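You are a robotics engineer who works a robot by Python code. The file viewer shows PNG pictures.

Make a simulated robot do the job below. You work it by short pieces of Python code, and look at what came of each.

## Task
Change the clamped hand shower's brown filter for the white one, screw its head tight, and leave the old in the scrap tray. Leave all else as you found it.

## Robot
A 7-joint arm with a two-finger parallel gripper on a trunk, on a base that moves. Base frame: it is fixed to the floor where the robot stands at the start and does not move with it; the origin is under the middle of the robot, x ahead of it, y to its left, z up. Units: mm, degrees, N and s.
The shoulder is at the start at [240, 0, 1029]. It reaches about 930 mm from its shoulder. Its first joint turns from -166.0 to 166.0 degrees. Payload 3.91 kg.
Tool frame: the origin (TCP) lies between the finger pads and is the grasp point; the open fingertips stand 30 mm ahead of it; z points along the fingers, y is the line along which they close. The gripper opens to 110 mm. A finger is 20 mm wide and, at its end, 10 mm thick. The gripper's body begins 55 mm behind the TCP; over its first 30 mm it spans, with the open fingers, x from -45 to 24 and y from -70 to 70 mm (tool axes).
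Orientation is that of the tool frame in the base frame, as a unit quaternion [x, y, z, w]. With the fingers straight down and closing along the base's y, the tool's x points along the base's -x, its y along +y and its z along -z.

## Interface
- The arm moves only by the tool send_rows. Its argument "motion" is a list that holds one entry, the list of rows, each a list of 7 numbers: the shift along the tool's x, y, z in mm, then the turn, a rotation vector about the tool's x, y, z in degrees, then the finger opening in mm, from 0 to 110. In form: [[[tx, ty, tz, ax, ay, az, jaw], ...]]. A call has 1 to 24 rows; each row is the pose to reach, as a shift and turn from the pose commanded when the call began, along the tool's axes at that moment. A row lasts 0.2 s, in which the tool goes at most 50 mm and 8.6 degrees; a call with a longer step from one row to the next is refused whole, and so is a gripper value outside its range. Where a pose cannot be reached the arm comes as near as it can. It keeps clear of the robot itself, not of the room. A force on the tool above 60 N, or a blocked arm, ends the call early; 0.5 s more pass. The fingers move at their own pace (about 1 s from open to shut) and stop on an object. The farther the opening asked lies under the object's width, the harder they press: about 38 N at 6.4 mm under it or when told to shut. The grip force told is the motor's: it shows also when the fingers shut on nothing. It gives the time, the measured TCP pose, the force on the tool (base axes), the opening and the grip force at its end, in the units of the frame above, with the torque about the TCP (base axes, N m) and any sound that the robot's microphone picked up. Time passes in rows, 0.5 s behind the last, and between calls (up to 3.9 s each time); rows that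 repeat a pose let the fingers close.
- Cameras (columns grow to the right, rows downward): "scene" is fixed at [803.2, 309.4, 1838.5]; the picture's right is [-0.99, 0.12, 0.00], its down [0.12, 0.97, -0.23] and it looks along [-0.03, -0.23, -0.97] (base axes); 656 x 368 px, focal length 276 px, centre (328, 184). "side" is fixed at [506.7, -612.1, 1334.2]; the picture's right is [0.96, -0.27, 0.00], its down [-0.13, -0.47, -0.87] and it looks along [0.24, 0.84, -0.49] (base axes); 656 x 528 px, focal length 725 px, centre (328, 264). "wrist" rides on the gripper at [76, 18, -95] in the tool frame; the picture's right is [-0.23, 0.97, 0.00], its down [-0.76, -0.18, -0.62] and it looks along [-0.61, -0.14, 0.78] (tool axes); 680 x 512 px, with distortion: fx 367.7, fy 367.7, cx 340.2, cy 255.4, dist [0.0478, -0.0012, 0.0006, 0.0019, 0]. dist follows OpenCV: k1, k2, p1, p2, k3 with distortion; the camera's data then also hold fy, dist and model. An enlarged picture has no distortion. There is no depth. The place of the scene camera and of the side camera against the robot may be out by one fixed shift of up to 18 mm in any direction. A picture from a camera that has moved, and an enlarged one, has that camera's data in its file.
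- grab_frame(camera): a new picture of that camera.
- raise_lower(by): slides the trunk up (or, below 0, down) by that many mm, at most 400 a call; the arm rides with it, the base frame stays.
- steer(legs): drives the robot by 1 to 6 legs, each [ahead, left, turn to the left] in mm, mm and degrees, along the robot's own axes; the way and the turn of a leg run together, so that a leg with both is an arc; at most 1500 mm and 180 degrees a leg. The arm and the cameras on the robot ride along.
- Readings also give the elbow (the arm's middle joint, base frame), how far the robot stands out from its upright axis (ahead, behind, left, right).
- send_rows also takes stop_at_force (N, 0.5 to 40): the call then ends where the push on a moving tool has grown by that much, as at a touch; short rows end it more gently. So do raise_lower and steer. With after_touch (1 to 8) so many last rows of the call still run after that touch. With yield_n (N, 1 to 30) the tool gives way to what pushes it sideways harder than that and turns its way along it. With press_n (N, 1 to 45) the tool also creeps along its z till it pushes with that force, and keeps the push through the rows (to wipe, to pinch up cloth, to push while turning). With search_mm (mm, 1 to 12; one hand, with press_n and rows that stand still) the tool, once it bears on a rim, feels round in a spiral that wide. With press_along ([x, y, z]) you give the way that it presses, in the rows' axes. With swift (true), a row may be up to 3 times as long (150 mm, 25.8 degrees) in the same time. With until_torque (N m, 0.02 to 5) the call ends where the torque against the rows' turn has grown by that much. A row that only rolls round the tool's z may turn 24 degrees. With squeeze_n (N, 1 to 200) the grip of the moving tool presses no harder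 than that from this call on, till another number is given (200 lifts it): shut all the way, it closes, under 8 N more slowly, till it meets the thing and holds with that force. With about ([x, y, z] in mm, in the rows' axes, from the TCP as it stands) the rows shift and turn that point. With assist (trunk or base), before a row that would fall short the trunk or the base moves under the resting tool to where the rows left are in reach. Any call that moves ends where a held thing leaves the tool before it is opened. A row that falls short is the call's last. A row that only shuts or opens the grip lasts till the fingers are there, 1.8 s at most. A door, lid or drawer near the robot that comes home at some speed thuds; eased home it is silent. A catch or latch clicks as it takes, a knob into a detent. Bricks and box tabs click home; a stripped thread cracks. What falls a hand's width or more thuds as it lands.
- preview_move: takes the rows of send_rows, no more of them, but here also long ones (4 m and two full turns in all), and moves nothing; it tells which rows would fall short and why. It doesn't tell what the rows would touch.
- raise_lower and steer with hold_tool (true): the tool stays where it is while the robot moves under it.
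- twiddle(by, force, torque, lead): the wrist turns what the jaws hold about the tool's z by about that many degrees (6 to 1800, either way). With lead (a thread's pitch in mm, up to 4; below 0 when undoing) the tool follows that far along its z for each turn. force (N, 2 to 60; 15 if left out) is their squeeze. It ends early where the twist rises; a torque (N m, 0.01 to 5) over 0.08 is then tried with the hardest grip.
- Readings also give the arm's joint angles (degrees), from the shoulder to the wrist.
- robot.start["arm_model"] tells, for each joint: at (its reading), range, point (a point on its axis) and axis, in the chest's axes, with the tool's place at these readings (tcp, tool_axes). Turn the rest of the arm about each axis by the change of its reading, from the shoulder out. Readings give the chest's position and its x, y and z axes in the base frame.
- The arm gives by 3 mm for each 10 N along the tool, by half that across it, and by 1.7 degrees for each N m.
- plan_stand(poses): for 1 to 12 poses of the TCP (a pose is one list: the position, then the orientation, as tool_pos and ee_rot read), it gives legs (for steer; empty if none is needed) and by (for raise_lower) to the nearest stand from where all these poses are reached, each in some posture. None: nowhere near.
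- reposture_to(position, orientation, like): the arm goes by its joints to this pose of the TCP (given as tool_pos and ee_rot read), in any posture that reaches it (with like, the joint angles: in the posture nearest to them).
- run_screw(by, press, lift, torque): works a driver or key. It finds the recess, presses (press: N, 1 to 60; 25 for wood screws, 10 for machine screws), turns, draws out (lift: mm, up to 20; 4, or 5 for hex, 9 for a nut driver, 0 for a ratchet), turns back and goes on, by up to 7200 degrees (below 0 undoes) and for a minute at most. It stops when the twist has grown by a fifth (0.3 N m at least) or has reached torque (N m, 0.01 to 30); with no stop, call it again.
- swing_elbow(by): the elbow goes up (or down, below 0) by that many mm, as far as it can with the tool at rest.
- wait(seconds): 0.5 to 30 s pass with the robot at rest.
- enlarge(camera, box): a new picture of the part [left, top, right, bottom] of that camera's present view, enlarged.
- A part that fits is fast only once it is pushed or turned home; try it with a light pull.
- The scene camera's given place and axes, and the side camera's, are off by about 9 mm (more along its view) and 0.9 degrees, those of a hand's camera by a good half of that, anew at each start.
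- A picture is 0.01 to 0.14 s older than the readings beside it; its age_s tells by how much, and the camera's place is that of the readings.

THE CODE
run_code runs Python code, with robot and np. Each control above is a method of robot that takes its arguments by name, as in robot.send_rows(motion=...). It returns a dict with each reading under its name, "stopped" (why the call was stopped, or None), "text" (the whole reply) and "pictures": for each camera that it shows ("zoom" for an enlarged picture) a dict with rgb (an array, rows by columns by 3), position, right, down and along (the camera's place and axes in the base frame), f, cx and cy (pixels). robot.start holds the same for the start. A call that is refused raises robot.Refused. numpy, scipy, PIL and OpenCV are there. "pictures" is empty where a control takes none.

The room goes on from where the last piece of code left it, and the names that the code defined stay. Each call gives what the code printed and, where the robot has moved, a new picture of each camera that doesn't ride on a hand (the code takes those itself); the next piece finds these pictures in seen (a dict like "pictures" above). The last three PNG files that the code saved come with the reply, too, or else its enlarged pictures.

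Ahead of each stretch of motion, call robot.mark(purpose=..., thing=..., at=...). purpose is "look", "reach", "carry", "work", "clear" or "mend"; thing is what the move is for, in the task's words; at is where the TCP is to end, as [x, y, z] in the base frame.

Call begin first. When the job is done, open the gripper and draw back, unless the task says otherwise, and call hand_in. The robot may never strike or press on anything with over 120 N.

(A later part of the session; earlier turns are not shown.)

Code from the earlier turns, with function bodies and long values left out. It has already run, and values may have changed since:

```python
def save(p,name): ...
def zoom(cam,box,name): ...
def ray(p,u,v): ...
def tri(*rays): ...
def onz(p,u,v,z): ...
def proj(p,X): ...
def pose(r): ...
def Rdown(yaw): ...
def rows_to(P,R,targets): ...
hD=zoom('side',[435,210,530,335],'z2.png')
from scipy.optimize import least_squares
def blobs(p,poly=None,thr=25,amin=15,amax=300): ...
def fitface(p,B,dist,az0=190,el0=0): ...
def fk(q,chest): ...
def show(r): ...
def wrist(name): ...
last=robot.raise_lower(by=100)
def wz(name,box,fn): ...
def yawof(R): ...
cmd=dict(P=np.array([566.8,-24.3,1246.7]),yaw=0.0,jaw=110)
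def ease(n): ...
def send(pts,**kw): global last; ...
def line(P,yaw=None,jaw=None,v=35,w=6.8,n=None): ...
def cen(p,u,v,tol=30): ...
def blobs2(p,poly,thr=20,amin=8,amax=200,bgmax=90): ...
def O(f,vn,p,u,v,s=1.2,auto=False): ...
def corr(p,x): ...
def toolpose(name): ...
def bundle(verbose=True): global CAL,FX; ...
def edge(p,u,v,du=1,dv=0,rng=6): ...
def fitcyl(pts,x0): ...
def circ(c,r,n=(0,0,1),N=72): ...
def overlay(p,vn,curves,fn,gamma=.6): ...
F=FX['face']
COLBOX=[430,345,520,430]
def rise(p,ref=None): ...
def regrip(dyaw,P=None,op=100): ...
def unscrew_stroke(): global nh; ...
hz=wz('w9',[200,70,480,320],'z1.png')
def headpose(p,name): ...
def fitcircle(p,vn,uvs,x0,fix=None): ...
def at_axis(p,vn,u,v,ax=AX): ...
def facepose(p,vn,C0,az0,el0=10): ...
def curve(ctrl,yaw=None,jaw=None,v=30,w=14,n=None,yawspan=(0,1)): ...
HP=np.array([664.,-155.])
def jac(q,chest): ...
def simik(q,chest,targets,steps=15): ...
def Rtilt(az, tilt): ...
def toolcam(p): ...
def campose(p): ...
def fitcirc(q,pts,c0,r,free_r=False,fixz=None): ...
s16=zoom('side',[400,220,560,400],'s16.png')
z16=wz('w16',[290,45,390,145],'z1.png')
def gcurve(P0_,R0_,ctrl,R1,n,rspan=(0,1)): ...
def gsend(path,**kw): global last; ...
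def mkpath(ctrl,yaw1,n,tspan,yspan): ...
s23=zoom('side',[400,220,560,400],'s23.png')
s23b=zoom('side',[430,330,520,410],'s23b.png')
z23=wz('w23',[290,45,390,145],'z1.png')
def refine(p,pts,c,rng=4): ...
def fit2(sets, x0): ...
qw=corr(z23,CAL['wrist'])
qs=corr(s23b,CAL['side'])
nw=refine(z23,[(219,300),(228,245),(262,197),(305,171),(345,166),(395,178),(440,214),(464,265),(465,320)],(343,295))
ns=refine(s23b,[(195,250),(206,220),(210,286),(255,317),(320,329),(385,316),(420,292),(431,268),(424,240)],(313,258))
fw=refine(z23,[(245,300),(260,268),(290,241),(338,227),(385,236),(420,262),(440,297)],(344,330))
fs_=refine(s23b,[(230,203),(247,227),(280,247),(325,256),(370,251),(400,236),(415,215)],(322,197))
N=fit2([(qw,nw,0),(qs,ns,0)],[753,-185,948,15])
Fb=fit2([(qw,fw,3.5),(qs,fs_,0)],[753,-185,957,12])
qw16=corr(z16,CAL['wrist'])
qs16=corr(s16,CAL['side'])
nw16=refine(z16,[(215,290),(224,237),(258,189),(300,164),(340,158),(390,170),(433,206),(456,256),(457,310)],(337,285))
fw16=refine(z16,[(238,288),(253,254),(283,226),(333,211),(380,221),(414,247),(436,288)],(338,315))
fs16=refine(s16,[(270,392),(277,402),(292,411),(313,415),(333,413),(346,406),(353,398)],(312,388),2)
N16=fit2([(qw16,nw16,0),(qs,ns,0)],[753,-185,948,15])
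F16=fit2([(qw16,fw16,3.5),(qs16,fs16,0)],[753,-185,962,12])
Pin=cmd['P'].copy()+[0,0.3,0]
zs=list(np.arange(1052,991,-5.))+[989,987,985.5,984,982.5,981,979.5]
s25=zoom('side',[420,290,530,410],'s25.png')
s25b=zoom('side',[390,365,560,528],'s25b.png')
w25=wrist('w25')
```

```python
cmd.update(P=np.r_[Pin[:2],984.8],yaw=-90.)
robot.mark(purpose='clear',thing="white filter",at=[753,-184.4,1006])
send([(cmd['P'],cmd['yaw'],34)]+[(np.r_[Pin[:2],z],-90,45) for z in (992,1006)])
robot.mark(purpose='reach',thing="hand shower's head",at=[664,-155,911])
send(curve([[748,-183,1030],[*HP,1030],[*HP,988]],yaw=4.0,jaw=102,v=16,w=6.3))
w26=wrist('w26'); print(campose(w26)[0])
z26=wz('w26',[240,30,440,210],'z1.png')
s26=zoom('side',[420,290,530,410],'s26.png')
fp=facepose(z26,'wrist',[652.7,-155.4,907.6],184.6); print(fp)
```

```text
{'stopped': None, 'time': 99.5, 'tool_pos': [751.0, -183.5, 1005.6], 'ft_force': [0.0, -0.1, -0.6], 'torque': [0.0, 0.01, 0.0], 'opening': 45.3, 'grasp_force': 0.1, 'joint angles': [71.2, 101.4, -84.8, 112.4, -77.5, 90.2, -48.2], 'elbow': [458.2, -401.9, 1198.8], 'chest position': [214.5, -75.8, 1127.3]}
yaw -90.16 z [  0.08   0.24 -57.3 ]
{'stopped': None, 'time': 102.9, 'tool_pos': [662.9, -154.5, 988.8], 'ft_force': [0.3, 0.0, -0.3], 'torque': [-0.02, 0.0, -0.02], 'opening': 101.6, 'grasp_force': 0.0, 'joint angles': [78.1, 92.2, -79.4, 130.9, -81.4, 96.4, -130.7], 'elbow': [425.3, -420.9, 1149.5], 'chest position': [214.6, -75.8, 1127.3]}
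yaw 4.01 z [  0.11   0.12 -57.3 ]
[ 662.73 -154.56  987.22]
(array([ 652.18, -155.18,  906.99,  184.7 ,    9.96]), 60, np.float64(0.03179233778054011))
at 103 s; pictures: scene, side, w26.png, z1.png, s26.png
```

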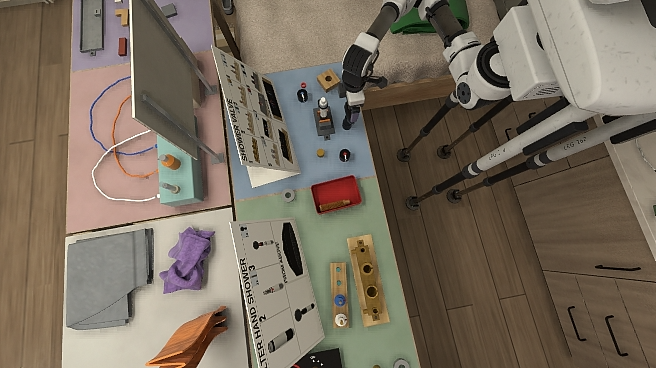

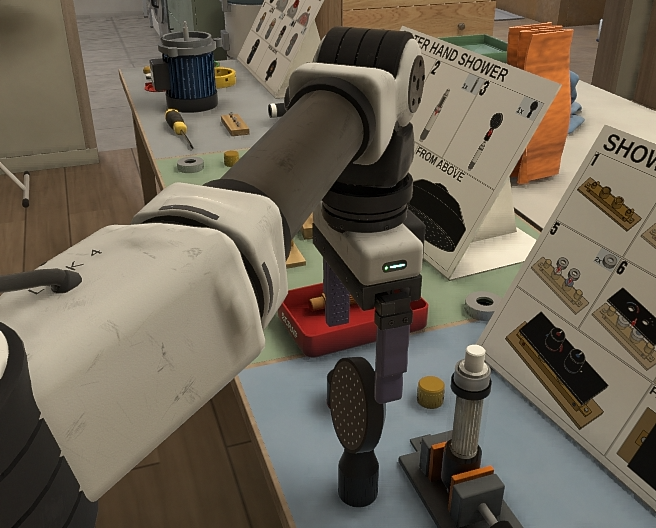

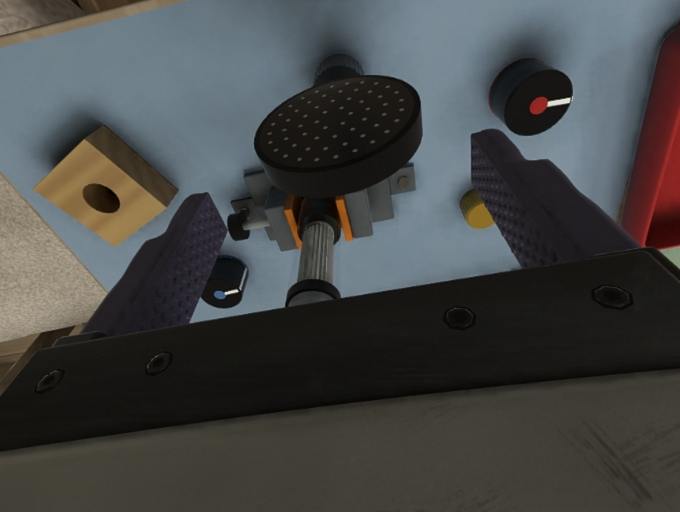

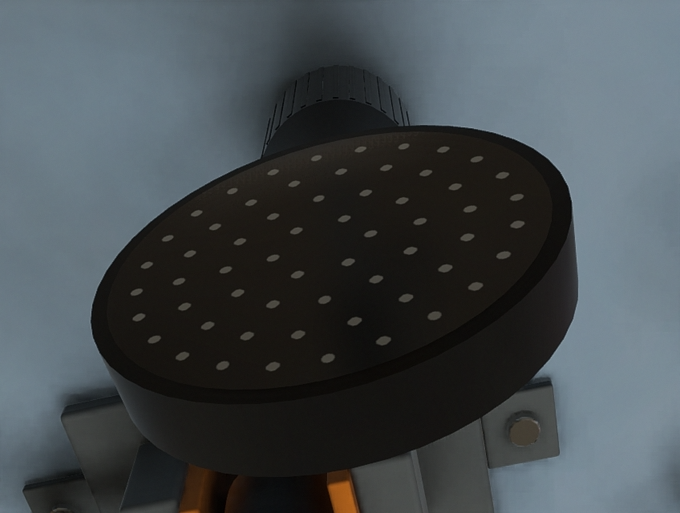

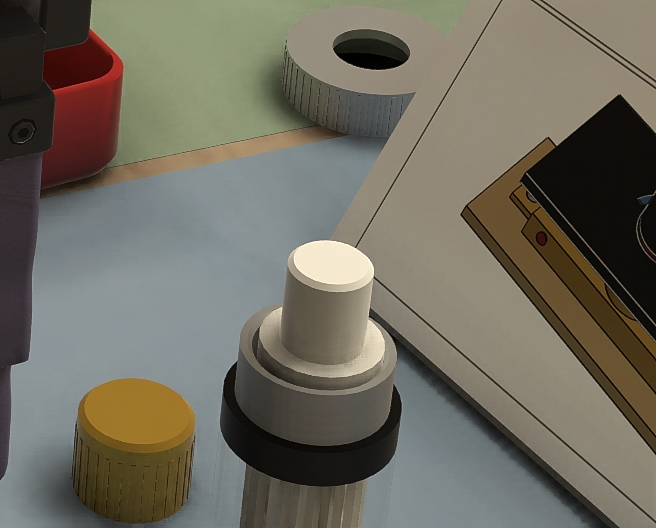

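```python
HP2=HP+[0.5,0.2]
robot.mark(purpose='reach',thing="hand shower's head",at=[*HP2,911.5])
send(line([*HP2,911.5],v=15))
w27=wrist('w27'); z27=wz('w27',[200,70,480,320],'z1.png')
def face_in_tool(p,guess,az=184.6):
    fp=facepose(p,'wrist',guess,az); P,R=campose(p); azr,elr=np.radians(fp[0][3:])
    n=R.inv().apply([np.cos(azr)*np.cos(elr),np.sin(azr)*np.cos(elr),np.sin(elr)])
    return R.inv().apply(fp[0][:3]-P),np.degrees([np.arctan2(n[1],n[0]),np.arcsin(-n[2])]),fp
print('now',face_in_tool(z27,[652.7,-155.4,907.6]))
print('when lifted off',face_in_tool(hz,[741.5,-185.8,1105.5]))
```

```text
{'stopped': None, 'time': 104.4, 'tool_pos': [662.3, -153.1, 911.0], 'ft_force': [1.7, 0.3, 0.3], 'torque': [0.04, -0.01, -0.03], 'opening': 101.6, 'grasp_force': 0.0, 'joint angles': [78.4, 87.4, -90.7, 131.9, -92.4, 91.1, -130.6], 'elbow': [423.0, -419.8, 1109.1], 'chest position': [214.6, -75.8, 1127.4]}
yaw 3.9 z [  0.11   0.12 -57.3 ]
now (array([11.27, -1.67,  3.19]), array([-0.64, 10.09]), (array([ 653.96, -155.69,  907.98,  184.64,    9.98]), 60, np.float64(0.030679797775111938)))
when lifted off (array([11.32, -0.4 ,  3.76]), array([-1.38, 10.12]), (array([ 741.69, -185.76, 1105.25,  184.7 ,   10.09]), 60, np.float64(0.03195906000074759)))
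at 104 s; pictures: scene, side, w27.png, z1.png
```

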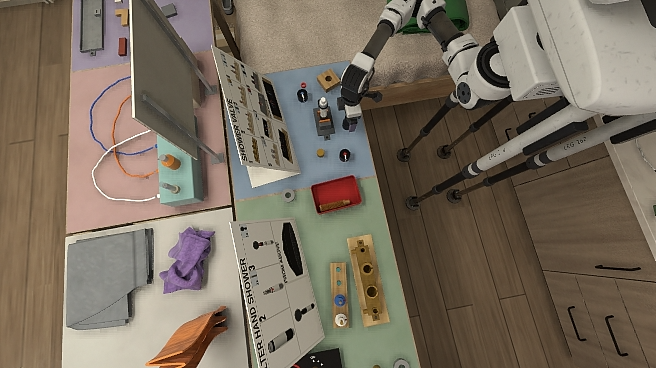

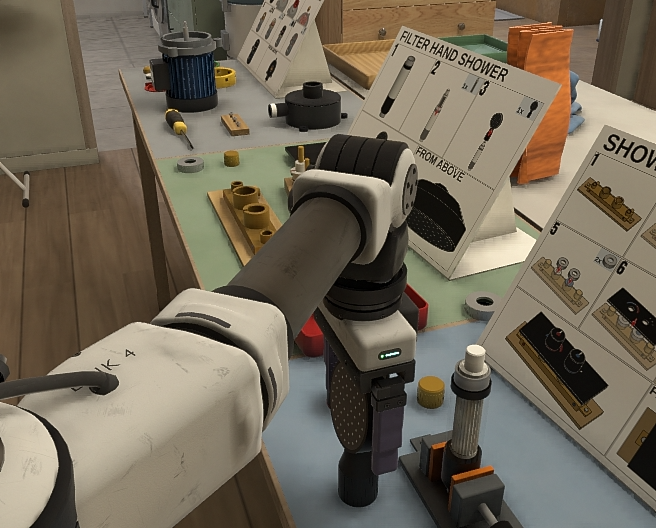

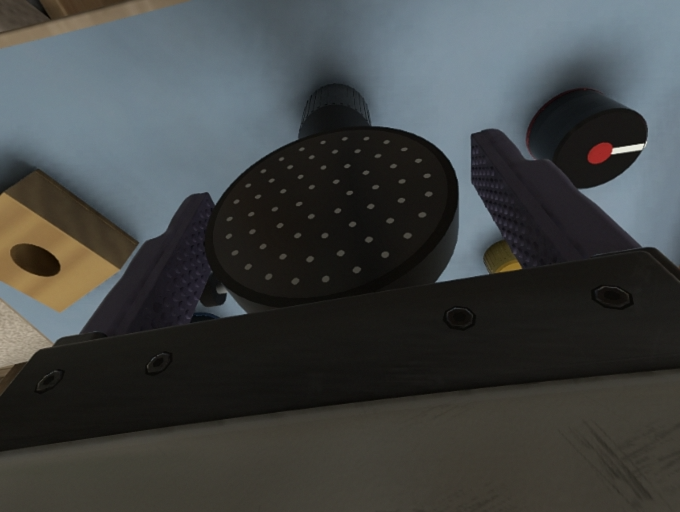

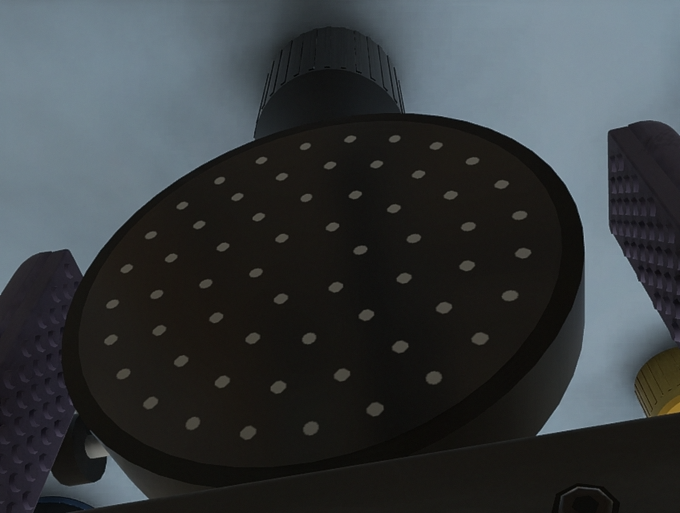

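```python
HP3=HP2+[0.1,-1.3]
robot.mark(purpose='reach',thing="hand shower's head",at=[*HP3,911.5])
send([(np.r_[HP3,911.5],4.0,92),(np.r_[HP3,911.5],4.0,0)])
z28=wz('w28',[200,70,480,320],'z1.png')
print('now',face_in_tool(z28,[652.7,-155.4,907.6]))
s28=zoom('side',[280,400,400,520],'s28.png')
```

```text
{'stopped': None, 'time': 105.7, 'tool_pos': [662.1, -154.8, 912.2], 'ft_force': [0.3, -0.1, -0.3], 'torque': [0.03, -0.04, 0.02], 'opening': 81.1, 'grasp_force': 37.8, 'joint angles': [78.7, 87.4, -90.7, 131.9, -92.4, 91.1, -130.8], 'elbow': [419.9, -422.2, 1109.3], 'chest position': [214.6, -75.8, 1127.3]}
yaw 3.9 z [  0.11   0.12 -57.3 ]
now (array([11.05, -0.28,  2.95]), array([-0.64, 10.12]), (array([ 652.67, -157.21,  907.28,  184.65,    9.97]), 60, np.float64(0.033172031721367845)))
at 106 s; pictures: scene, side, z1.png, s28.png
```

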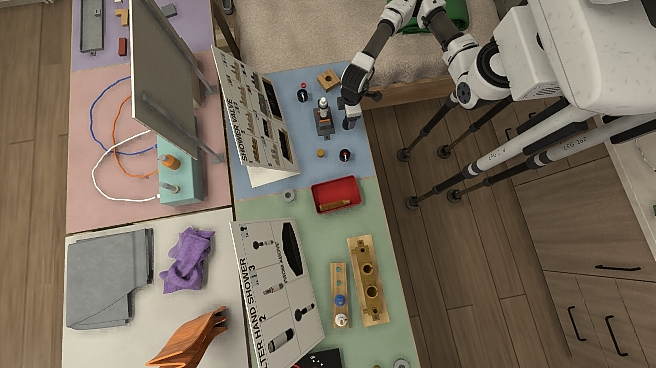

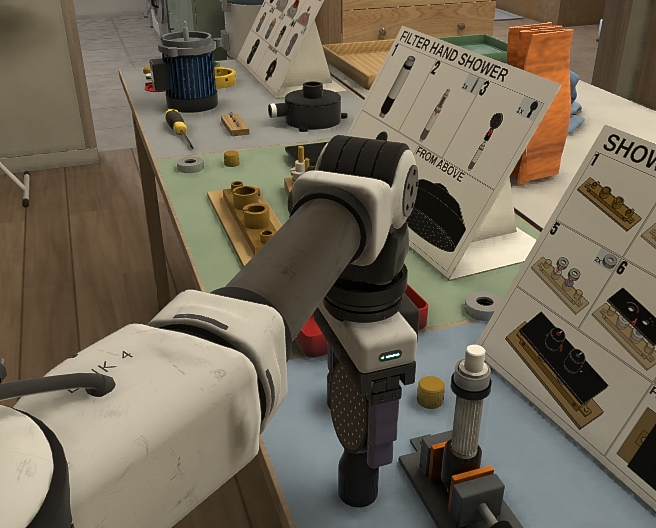

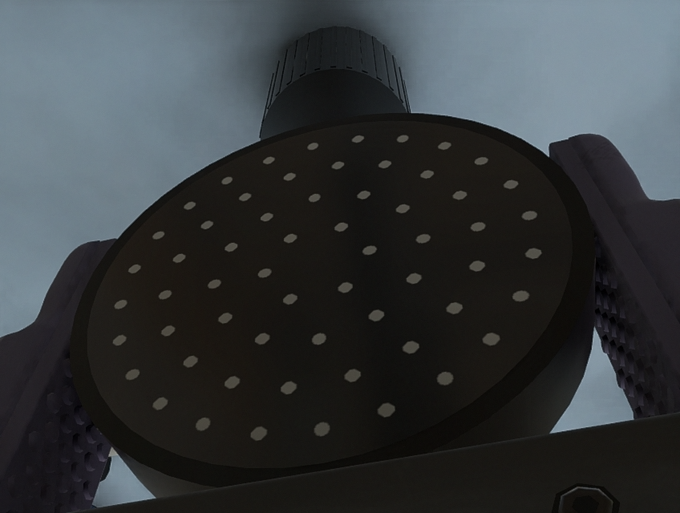

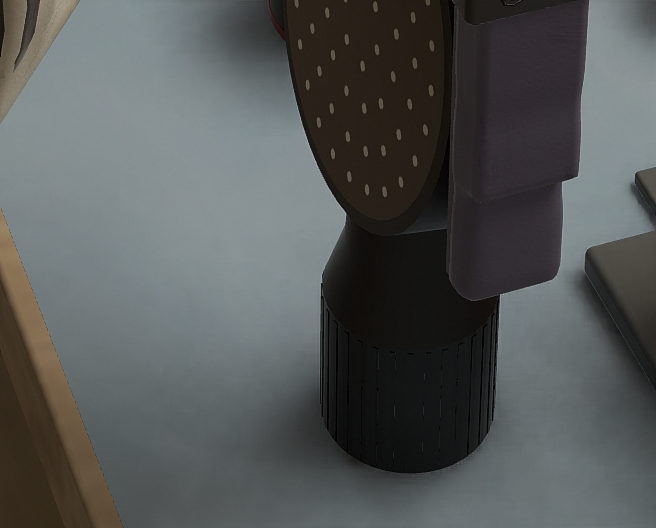

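```python
robot.mark(purpose='carry',thing="hand shower's head",at=[753.5,-184.8,1055])
pts=curve([[*HP3,1010],[*HP3,1118],[753.5,-184.8,1118],[753.5,-184.8,1088]],v=22)
print(np.array([p for p,_,_ in pts])-[0,0,111])
send(pts)
w29=wrist('w29'); print(campose(w29)[0])
nk29=wz('w29',[290,20,390,120],'z2.png')
s29=zoom('side',[420,300,530,420],'s29.png')
```

```text
[[ 664.6  -156.1   809.9 ]
 [ 664.6  -156.1   824.76]
 [ 664.6  -156.1   844.16]
 [ 664.6  -156.1   867.21]
 [ 664.6  -156.1   892.98]
 [ 664.6  -156.1   920.58]
 [ 664.6  -156.1   949.08]
 [ 667.57 -157.06  977.3 ]
 [ 682.18 -161.78  999.56]
 [ 705.37 -169.26 1006.9 ]
 [ 727.21 -176.31 1005.4 ]
 [ 744.18 -181.79  998.18]
 [ 752.23 -184.39  986.27]
 [ 753.5  -184.8   977.  ]]
{'stopped': None, 'time': 109.0, 'tool_pos': [752.0, -182.5, 1087.9], 'ft_force': [-1.0, -0.1, -1.9], 'torque': [0.02, 0.0, 0.01], 'opening': 81.1, 'grasp_force': 37.9, 'joint angles': [69.5, 102.1, -73.7, 107.8, -73.1, 101.2, -142.2], 'elbow': [469.8, -392.5, 1212.2], 'chest position': [214.6, -75.8, 1127.6]}
yaw 3.9 z [  0.11   0.12 -57.3 ]
[ 752.78 -183.12 1087.78]
at 109 s; pictures: scene, side, w29.png, z2.png, s29.png
```

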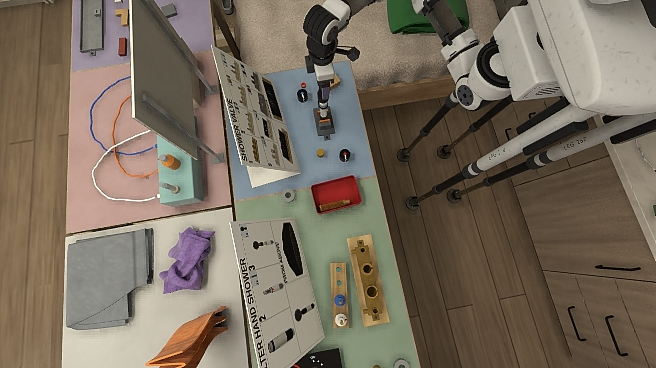

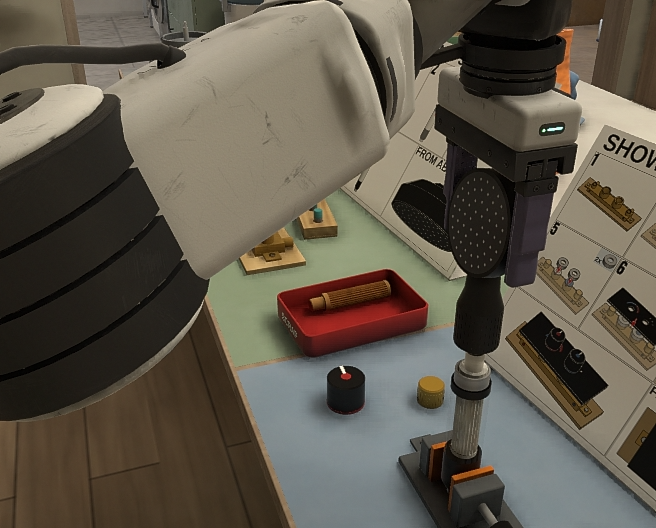

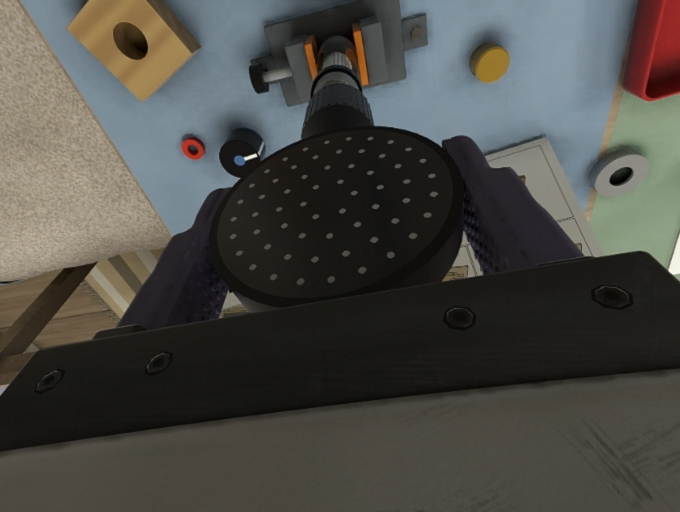

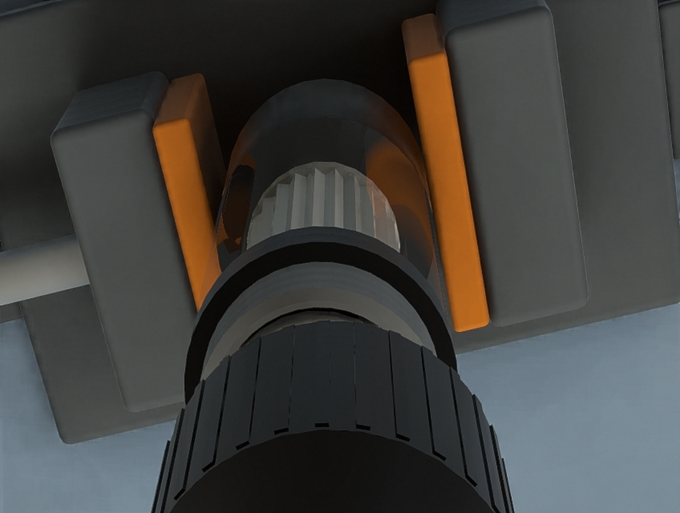

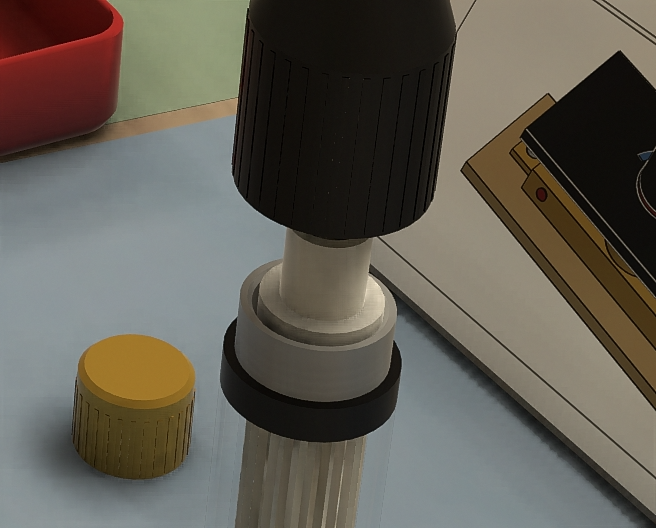

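```python
c_=fitcyl([('side',s29,238,110),('side',s29,234,150),('side',s29,445,110),('side',s29,438,170),('wrist',nk29,159,485),('wrist',nk29,511,495)],[753,-185,19])
r_=fitcyl([('side',s29,222,360),('side',s29,401,375),('wrist',nk29,185,375),('wrist',nk29,455,360)],[753,-185,17])
print(c_,r_,c_[0]-r_[0]); print(at_axis(s29,'side',233,172),at_axis(s29,'side',435,190))
```

```text
(array([ 753.69, -183.13,   18.77]), array([ 0.05,  0.03,  0.04,  0.01, -0.06, -0.07])) (array([ 753.1 , -184.58,   16.89]), array([ 0.09,  0.06, -0.07, -0.08])) [0.58 1.45 1.88]
[ 736.88 -175.79  976.27] [ 768.92 -194.32  978.6 ]
at 109 s; pictures: none, as the robot has not moved
```

```python
AH=np.array([753.5-0.55,-184.8-1.4])
robot.mark(purpose='carry',thing="hand shower's head",at=[*AH,1054])
zs=[1085,1080,1075,1070,1066,1063,1061,1059.5,1058,1056.5,1055,1053.5,1052,1050.5]
send([(np.r_[AH,z],4.0,0) for z in zs],stop_at_force=3)
print(last['text'])
w30=wrist('w30'); print(campose(w30)[0])
nk30=wz('w30',[290,20,390,120],'z2.png')
col30=zoom('side',COLBOX,'col30.png')
```

```text
{'stopped': "stopped in row 12: the force on the tool changed by as much as was asked; the commanded pose now lies on the row's line, as far along as the tool got", 'time': 112.0, 'tool_pos': [751.5, -183.8, 1056.3], 'ft_force': [0.0, 3.6, -1.3], 'torque': [0.03, 0.01, -0.04], 'opening': 81.1, 'grasp_force': 37.8, 'joint angles': [70.3, 99.6, -76.5, 110.1, -76.1, 98.9, -142.0], 'elbow': [464.9, -396.6, 1195.6], 'chest position': [214.7, -75.6, 1127.5]}
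yaw 4.01 z [  0.11   0.23 -57.3 ]
time: 112.0
tool_pos: [751.5, -183.8, 1056.3]
ee_rot: [-0.035, 0.999, 0.002, 0.001]
ft_force: [0.0, 3.6, -1.3]
torque: [0.03, 0.01, -0.04]
opening: 81.1
grasp_force: 37.8
joint angles: [70.3, 99.6, -76.5, 110.1, -76.1, 98.9, -142.0]
elbow: [464.9, -396.6, 1195.6]
joints allow a turn about the tool's z of: [170.0, -30.0]
trunk travel left (down, up): [-642.0, 40.0]
robot x, y, heading: [73.5, -76.0, -0.0]
stands out: [729.0, 340.0, 340.0, 391.0]
chest position: [214.7, -75.6, 1127.5]
chest axes: [[1.0, 0.0, -0.0002], [0.0, 1.0, -0.0002], [0.0002, 0.0002, 1.0]]
stopped in row 12: the force on the tool changed by as much as was asked; the commanded pose now lies on the row's line, as far along as the tool got
[ 752.33 -184.25 1055.09]
at 112 s; pictures: scene, side, w30.png, z2.png, col30.png
```

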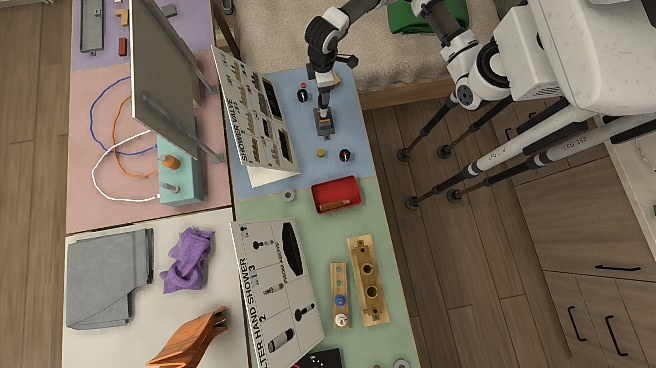

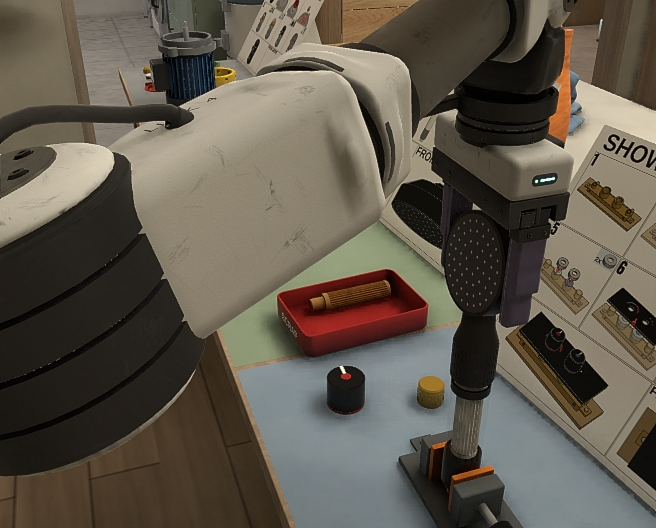

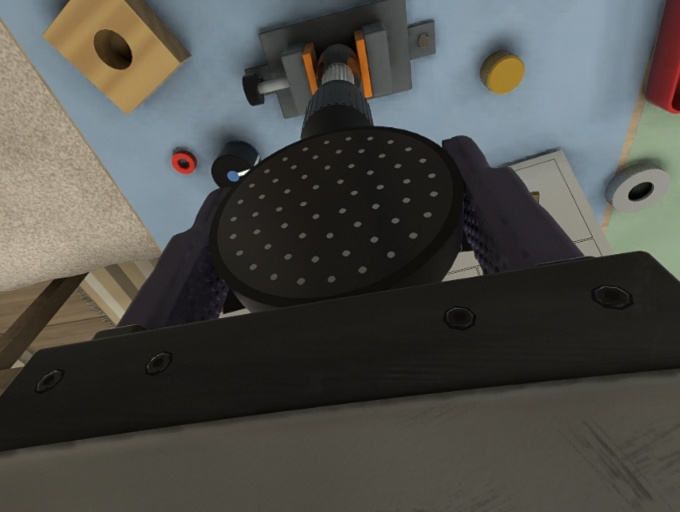

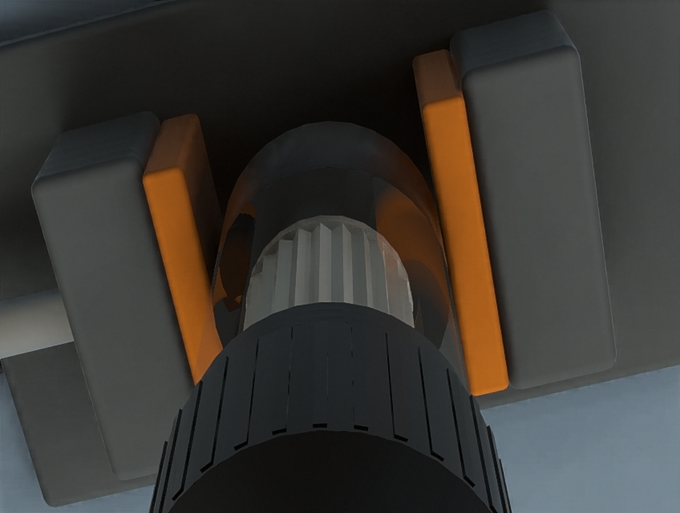

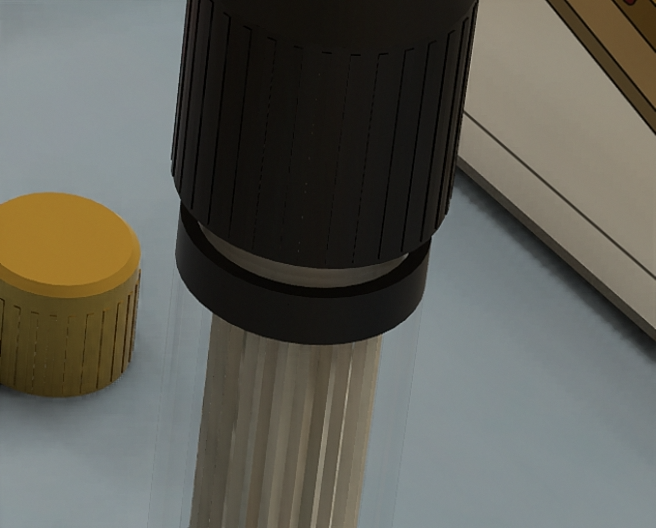

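```python
cmd.update(P=np.r_[AH,1055.2],yaw=4.0)
AS=np.array([753.3,-185.2])
robot.mark(purpose='work',thing="hand shower's head",at=[*AS,1052.8])
pts=[(np.r_[AH+[0.1,0.6],1054.2],2.0,0)]
for s in ease(13): pts.append((np.r_[(AH+[0.1,0.6])*(1-s)+AS*s,1054.2-1.3*s],2.0-178*s,0))
send(pts,until_torque=0.35)
print(last['text'])
col31=zoom('side',COLBOX,'col31.png')
```

```text
{'stopped': None, 'time': 115.3, 'tool_pos': [752.4, -183.8, 1054.3], 'ft_force': [3.0, -0.7, 4.9], 'torque': [-0.01, 0.07, 0.07], 'opening': 81.1, 'grasp_force': 37.9, 'joint angles': [71.7, 109.0, -83.1, 110.0, -70.0, 89.9, 35.7], 'elbow': [455.2, -387.3, 1248.4], 'chest position': [214.5, -75.8, 1127.6]}
yaw -176.22 z [  0.01  -0.23 -57.3 ]
time: 115.3
tool_pos: [752.4, -183.8, 1054.3]
ee_rot: [0.999, 0.033, 0.0, 0.002]
ft_force: [3.0, -0.7, 4.9]
torque: [-0.01, 0.07, 0.07]
opening: 81.1
grasp_force: 37.9
joint angles: [71.7, 109.0, -83.1, 110.0, -70.0, 89.9, 35.7]
elbow: [455.2, -387.3, 1248.4]
joints allow a turn about the tool's z of: [80.0, -210.0]
trunk travel left (down, up): [-642.0, 40.0]
robot x, y, heading: [73.5, -76.0, -0.0]
stands out: [780.0, 340.0, 340.0, 386.0]
chest position: [214.5, -75.8, 1127.6]
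chest axes: [[1.0, -0.0001, 0.0001], [0.0001, 1.0, 0.0], [-0.0001, 0.0, 1.0]]
at 115 s; pictures: scene, side, col31.png
```

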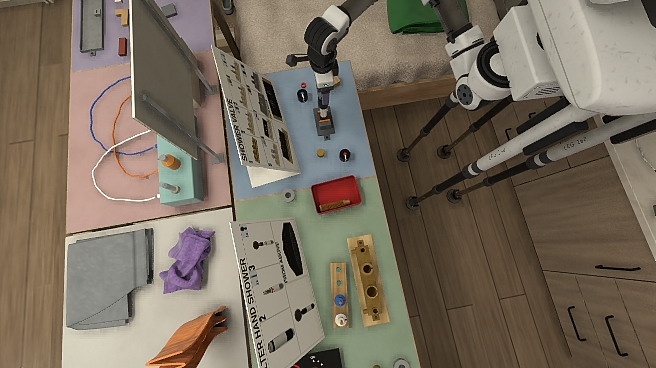

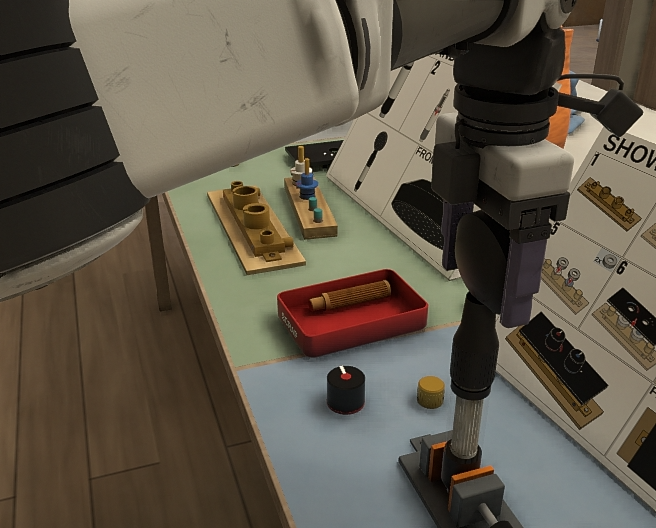

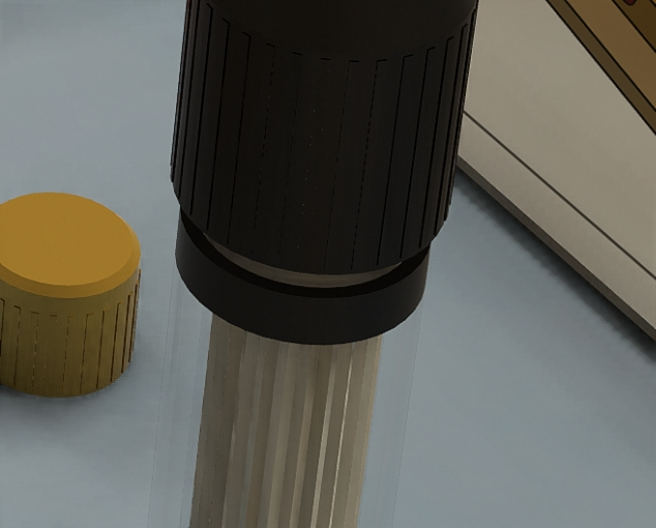

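```python
nh=5
def screw_stroke():
    global nh
    z=1048.4+1.22*nh
    robot.mark(purpose='work',thing="hand shower's head",at=[*AS,z-1.6])
    regrip(180,[*AS,z])
    if last['stopped'] or not 79<last['opening']<83: return False
    send(line([*AS,z-1.6],-176,0,w=16.5),until_torque=0.35)
    nh-=1
    zoom('side',COLBOX,'cc%d.png'%nh)
    return last['stopped'] is None and np.linalg.norm(last['ft_force'])<15
while nh>1 and screw_stroke(): pass
print(nh,last['text'])
```

```text
{'stopped': None, 'time': 119.8, 'tool_pos': [751.9, -183.3, 1055.1], 'ft_force': [-0.6, 0.0, 0.6], 'torque': [0.03, 0.0, 0.03], 'opening': 81.2, 'grasp_force': 37.9, 'joint angles': [69.9, 98.5, -75.8, 110.0, -76.9, 100.0, -141.8], 'elbow': [470.4, -397.4, 1190.4], 'chest position': [214.6, -75.8, 1127.7]}
yaw 4.13 z [  0.11   0.23 -57.3 ]
{'stopped': None, 'time': 122.4, 'tool_pos': [752.0, -184.9, 1054.2], 'ft_force': [0.8, -0.8, 5.3], 'torque': [0.0, 0.0, 0.02], 'opening': 81.1, 'grasp_force': 37.3, 'joint angles': [71.6, 108.4, -82.6, 109.9, -70.3, 90.6, 35.6], 'elbow': [451.8, -384.3, 1246.5], 'chest position': [214.2, -75.0, 1126.0]}
yaw -175.87 z [ -0.1   -0.35 -57.3 ]
{'stopped': None, 'time': 126.7, 'tool_pos': [753.2, -184.7, 1052.9], 'ft_force': [-0.3, 1.0, -0.3], 'torque': [0.01, 0.0, -0.04], 'opening': 81.1, 'grasp_force': 38.3, 'joint angles': [69.7, 98.0, -75.7, 110.0, -77.4, 100.4, -141.6], 'elbow': [470.3, -396.1, 1190.2], 'chest position': [214.4, -74.9, 1125.8]}
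yaw 4.01 z [  0.    0.  -57.3]
{'stopped': None, 'time': 129.4, 'tool_pos': [751.7, -184.7, 1051.7], 'ft_force': [-1.7, 2.5, 2.6], 'torque': [-0.06, 0.02, 0.1], 'opening': 81.0, 'grasp_force': 37.7, 'joint angles': [71.9, 110.3, -84.0, 110.0, -68.9, 88.5, 35.2], 'elbow': [450.3, -382.5, 1255.6], 'chest position': [213.5, -75.1, 1125.6]}
yaw -176.45 z [ -0.11  -0.   -57.3 ]
{'stopped': None, 'time': 133.6, 'tool_pos': [752.5, -184.6, 1050.1], 'ft_force': [-0.1, 2.6, -0.3], 'torque': [0.0, -0.03, -0.02], 'opening': 81.0, 'grasp_force': 37.6, 'joint angles': [70.3, 99.8, -77.2, 110.0, -76.0, 98.3, -142.3], 'elbow': [467.2, -396.4, 1196.1], 'chest position': [213.4, -76.0, 1126.8]}
yaw 4.13 z [ -0.13   0.34 -57.3 ]
{'stopped': None, 'time': 136.2, 'tool_pos': [752.4, -184.5, 1050.5], 'ft_force': [0.0, -0.4, 0.3], 'torque': [-0.18, -0.01, 0.08], 'opening': 81.0, 'grasp_force': 37.6, 'joint angles': [71.9, 109.5, -83.7, 110.3, -69.8, 89.0, 35.2], 'elbow': [451.2, -385.0, 1250.7], 'chest position': [212.7, -74.8, 1125.7]}
yaw -175.87 z [  0.13  -0.34 -57.3 ]
{'stopped': None, 'time': 140.5, 'tool_pos': [749.8, -184.8, 1051.5], 'ft_force': [1.2, 2.7, 0.1], 'torque': [-0.03, 0.01, -0.02], 'opening': 81.1, 'grasp_force': 37.8, 'joint angles': [70.2, 99.3, -76.7, 110.2, -76.6, 98.9, -141.8], 'elbow': [464.5, -396.7, 1192.0], 'chest position': [212.8, -74.8, 1126.0]}
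yaw 4.01 z [  0.11   0.   -57.3 ]
{'stopped': None, 'time': 143.1, 'tool_pos': [752.7, -183.6, 1051.1], 'ft_force': [0.8, 0.9, 2.3], 'torque': [0.05, 0.08, 0.04], 'opening': 81.1, 'grasp_force': 37.3, 'joint angles': [71.7, 108.1, -83.0, 110.1, -70.6, 90.2, 35.7], 'elbow': [454.8, -386.9, 1241.8], 'chest position': [213.7, -74.6, 1126.7]}
yaw -176.1 z [  0.    -0.11 -57.3 ]
1 time: 143.1
tool_pos: [752.7, -183.6, 1051.1]
ee_rot: [0.999, 0.034, 0.0, 0.001]
ft_force: [0.8, 0.9, 2.3]
torque: [0.05, 0.08, 0.04]
opening: 81.1
grasp_force: 37.3
joint angles: [71.7, 108.1, -83.0, 110.1, -70.6, 90.2, 35.7]
elbow: [454.8, -386.9, 1241.8]
joints allow a turn about the tool's z of: [90.0, -210.0]
trunk travel left (down, up): [-641.0, 41.0]
robot x, y, heading: [73.4, -76.0, -0.0]
stands out: [780.0, 340.0, 340.0, 388.0]
chest position: [213.7, -74.6, 1126.7]
chest axes: [[1.0, 0.0, 0.0001], [0.0, 1.0, -0.0003], [-0.0001, 0.0003, 1.0]]
at 143 s; pictures: scene, side, cc3.png, cc2.png, cc1.png
```

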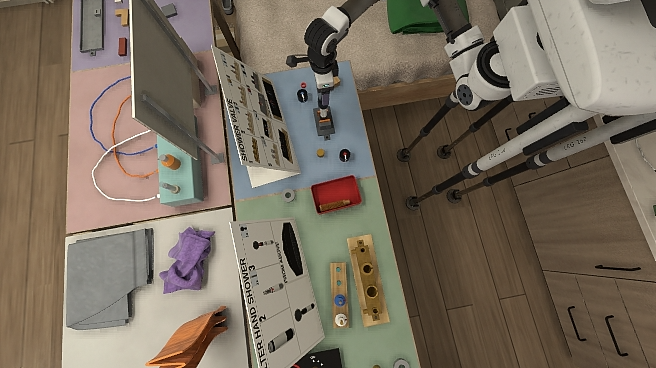

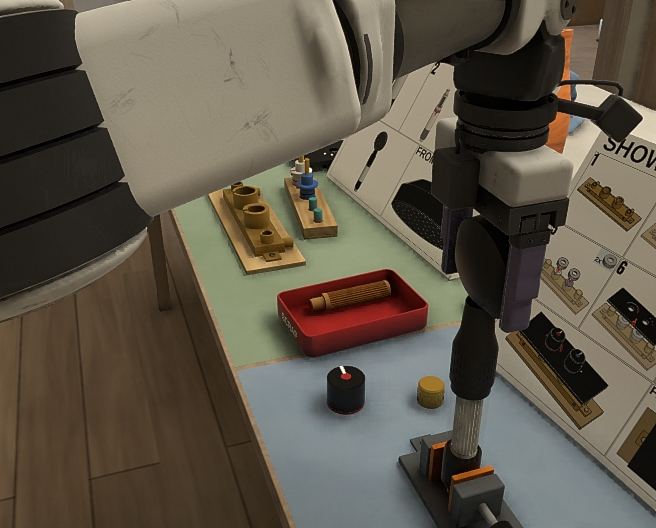

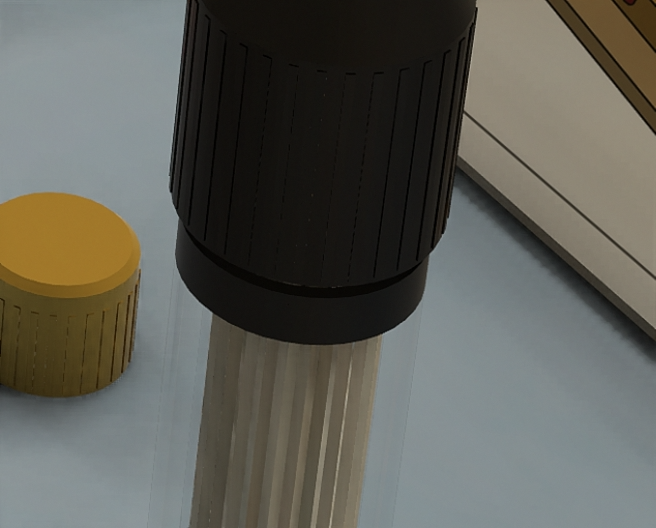

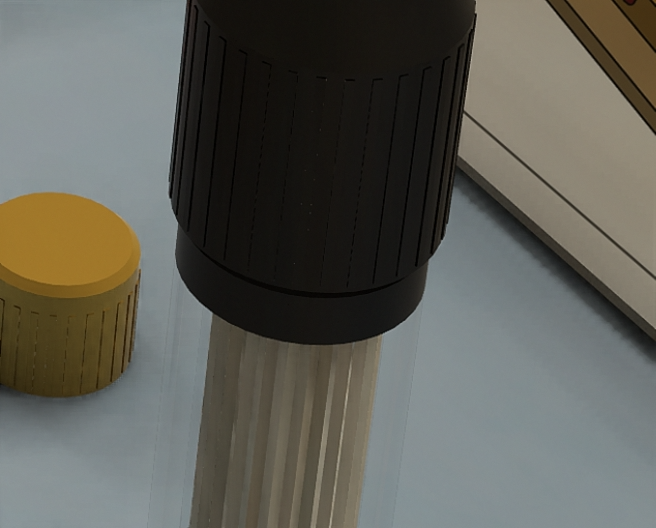

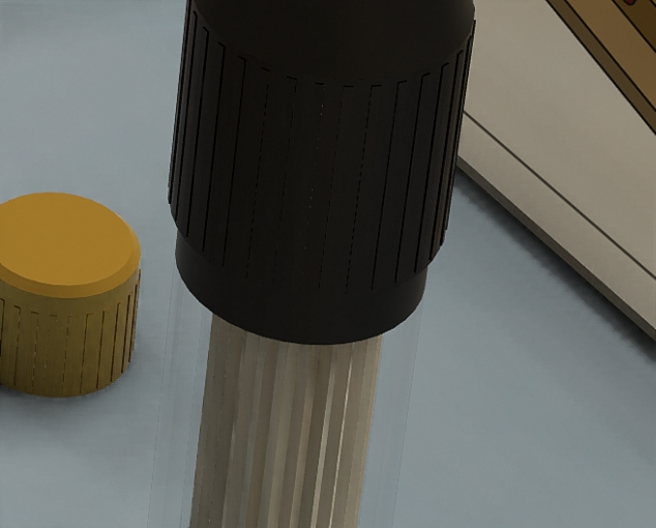

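```python
robot.mark(purpose='work',thing="hand shower's head",at=[*AS,1048.2])
regrip(180,[*AS,1049.6])
ys=[-4,-18,-38,-60,-82,-103,-122,-137,-148,-156,-161,-165,-168,-170.5,-173,-175,-177]
send([(np.r_[AS,1049.6-1.4*(4-y)/180],y,0) for y in ys],until_torque=0.6)
print(last['text'])
cc0=zoom('side',COLBOX,'cc0.png')
hD2=zoom('side',[435,210,530,335],'z2.png')
print(facepose(hD2,'side',F,183.4),facepose(hD,'side',F,183.4))
```

```text
{'stopped': None, 'time': 147.6, 'tool_pos': [752.6, -183.7, 1050.2], 'ft_force': [0.2, -0.7, -0.3], 'torque': [0.02, -0.03, -0.03], 'opening': 81.0, 'grasp_force': 37.6, 'joint angles': [69.9, 98.0, -76.1, 110.3, -77.4, 100.0, -141.7], 'elbow': [467.6, -399.2, 1183.3], 'chest position': [213.3, -75.4, 1125.5]}
yaw 4.13 z [ -0.01   0.23 -57.3 ]
{'stopped': 'stopped in row 17: the torque grew by the amount asked; the commanded pose is now the measured one', 'time': 152.4, 'tool_pos': [753.2, -184.4, 1048.1], 'ft_force': [0.0, 0.7, 0.4], 'torque': [0.04, -0.02, 0.05], 'opening': 81.0, 'grasp_force': 37.7, 'joint angles': [71.8, 109.9, -84.3, 110.3, -69.6, 88.3, 33.7], 'elbow': [452.2, -385.5, 1251.0], 'chest position': [213.2, -76.0, 1126.5]}
yaw -174.61 z [  0.13  -0.22 -57.3 ]
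time: 152.4
tool_pos: [753.2, -184.4, 1048.1]
ee_rot: [0.999, 0.047, 0.001, 0.002]
ft_force: [0.0, 0.7, 0.4]
torque: [0.04, -0.02, 0.05]
opening: 81.0
grasp_force: 37.7
joint angles: [71.8, 109.9, -84.3, 110.3, -69.6, 88.3, 33.7]
elbow: [452.2, -385.5, 1251.0]
joints allow a turn about the tool's z of: [70.0, -210.0]
trunk travel left (down, up): [-641.0, 41.0]
robot x, y, heading: [73.4, -76.0, -0.0]
stands out: [781.0, 340.0, 340.0, 386.0]
chest position: [213.2, -76.0, 1126.5]
chest axes: [[1.0, -0.0002, 0.0], [0.0002, 1.0, 0.0], [0.0, 0.0, 1.0]]
stopped in row 17: the torque grew by the amount asked; the commanded pose is now the measured one
(array([ 740.79, -185.15, 1047.16,  184.16,   10.02]), 60, np.float64(0.03276866210297314)) (array([ 740.76, -184.96, 1047.19,  183.06,   10.03]), 60, np.float64(0.03255510634214449))
at 152 s; pictures: scene, side, cc0.png, z2.png
```

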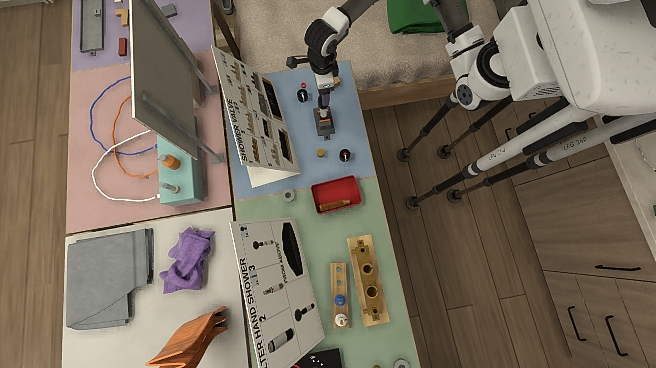

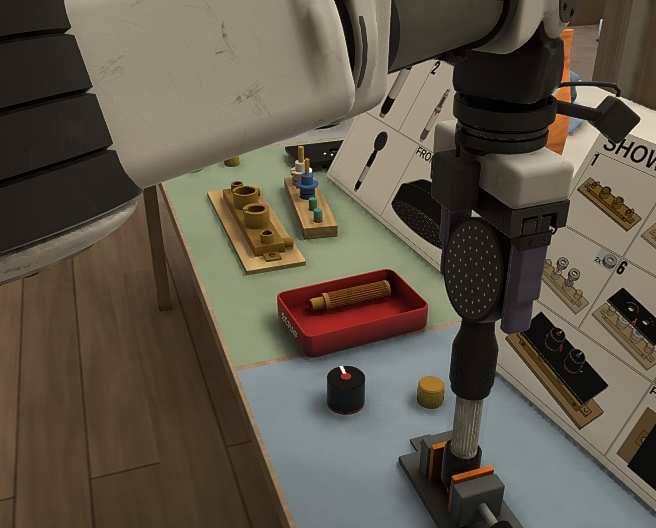

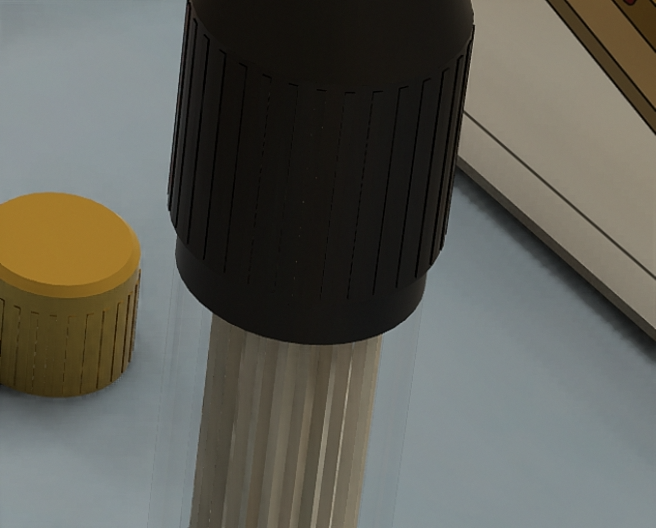

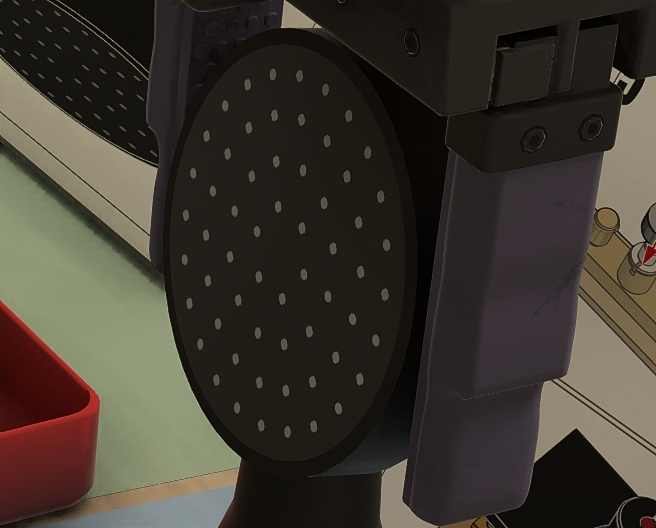

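```python
robot.mark(purpose='work',thing="hand shower's head",at=[float(a) for a in cmd['P']])
y0=cmd['yaw']
send([(cmd['P'],y0-a_,0) for a_ in (1,1.9,2.6,3.2,3.6)],until_torque=1.05)
print(last['text'])
hD3=zoom('side',[435,210,530,335],'z2.png')
print(facepose(hD3,'side',F,183.4))
```

```text
{'stopped': 'stopped in row 4: the torque grew by the amount asked; the commanded pose is now the measured one', 'time': 153.7, 'tool_pos': [753.2, -184.4, 1048.1], 'ft_force': [0.1, -0.2, -0.4], 'torque': [-0.01, -0.04, 0.09], 'opening': 81.0, 'grasp_force': 37.8, 'joint angles': [71.8, 109.9, -84.3, 110.3, -69.5, 88.3, 33.7], 'elbow': [450.3, -382.4, 1250.8], 'chest position': [213.3, -76.0, 1126.5]}
yaw -174.61 z [  0.13  -0.22 -57.3 ]
time: 153.7
tool_pos: [753.2, -184.4, 1048.1]
ee_rot: [0.999, 0.047, 0.001, 0.002]
ft_force: [0.1, -0.2, -0.4]
torque: [-0.01, -0.04, 0.09]
opening: 81.0
grasp_force: 37.8
joint angles: [71.8, 109.9, -84.3, 110.3, -69.5, 88.3, 33.7]
elbow: [450.3, -382.4, 1250.8]
joints allow a turn about the tool's z of: [70.0, -210.0]
trunk travel left (down, up): [-642.0, 41.0]
robot x, y, heading: [73.5, -76.0, -0.0]
stands out: [780.0, 340.0, 340.0, 386.0]
chest position: [213.3, -76.0, 1126.5]
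chest axes: [[1.0, 0.0, 0.0], [0.0, 1.0, 0.0], [0.0, 0.0, 1.0]]
stopped in row 4: the torque grew by the amount asked; the commanded pose is now the measured one
(array([ 740.81, -185.13, 1047.16,  184.17,   10.03]), 60, np.float64(0.03321970434280275))
at 154 s; pictures: scene, side, z2.png
```

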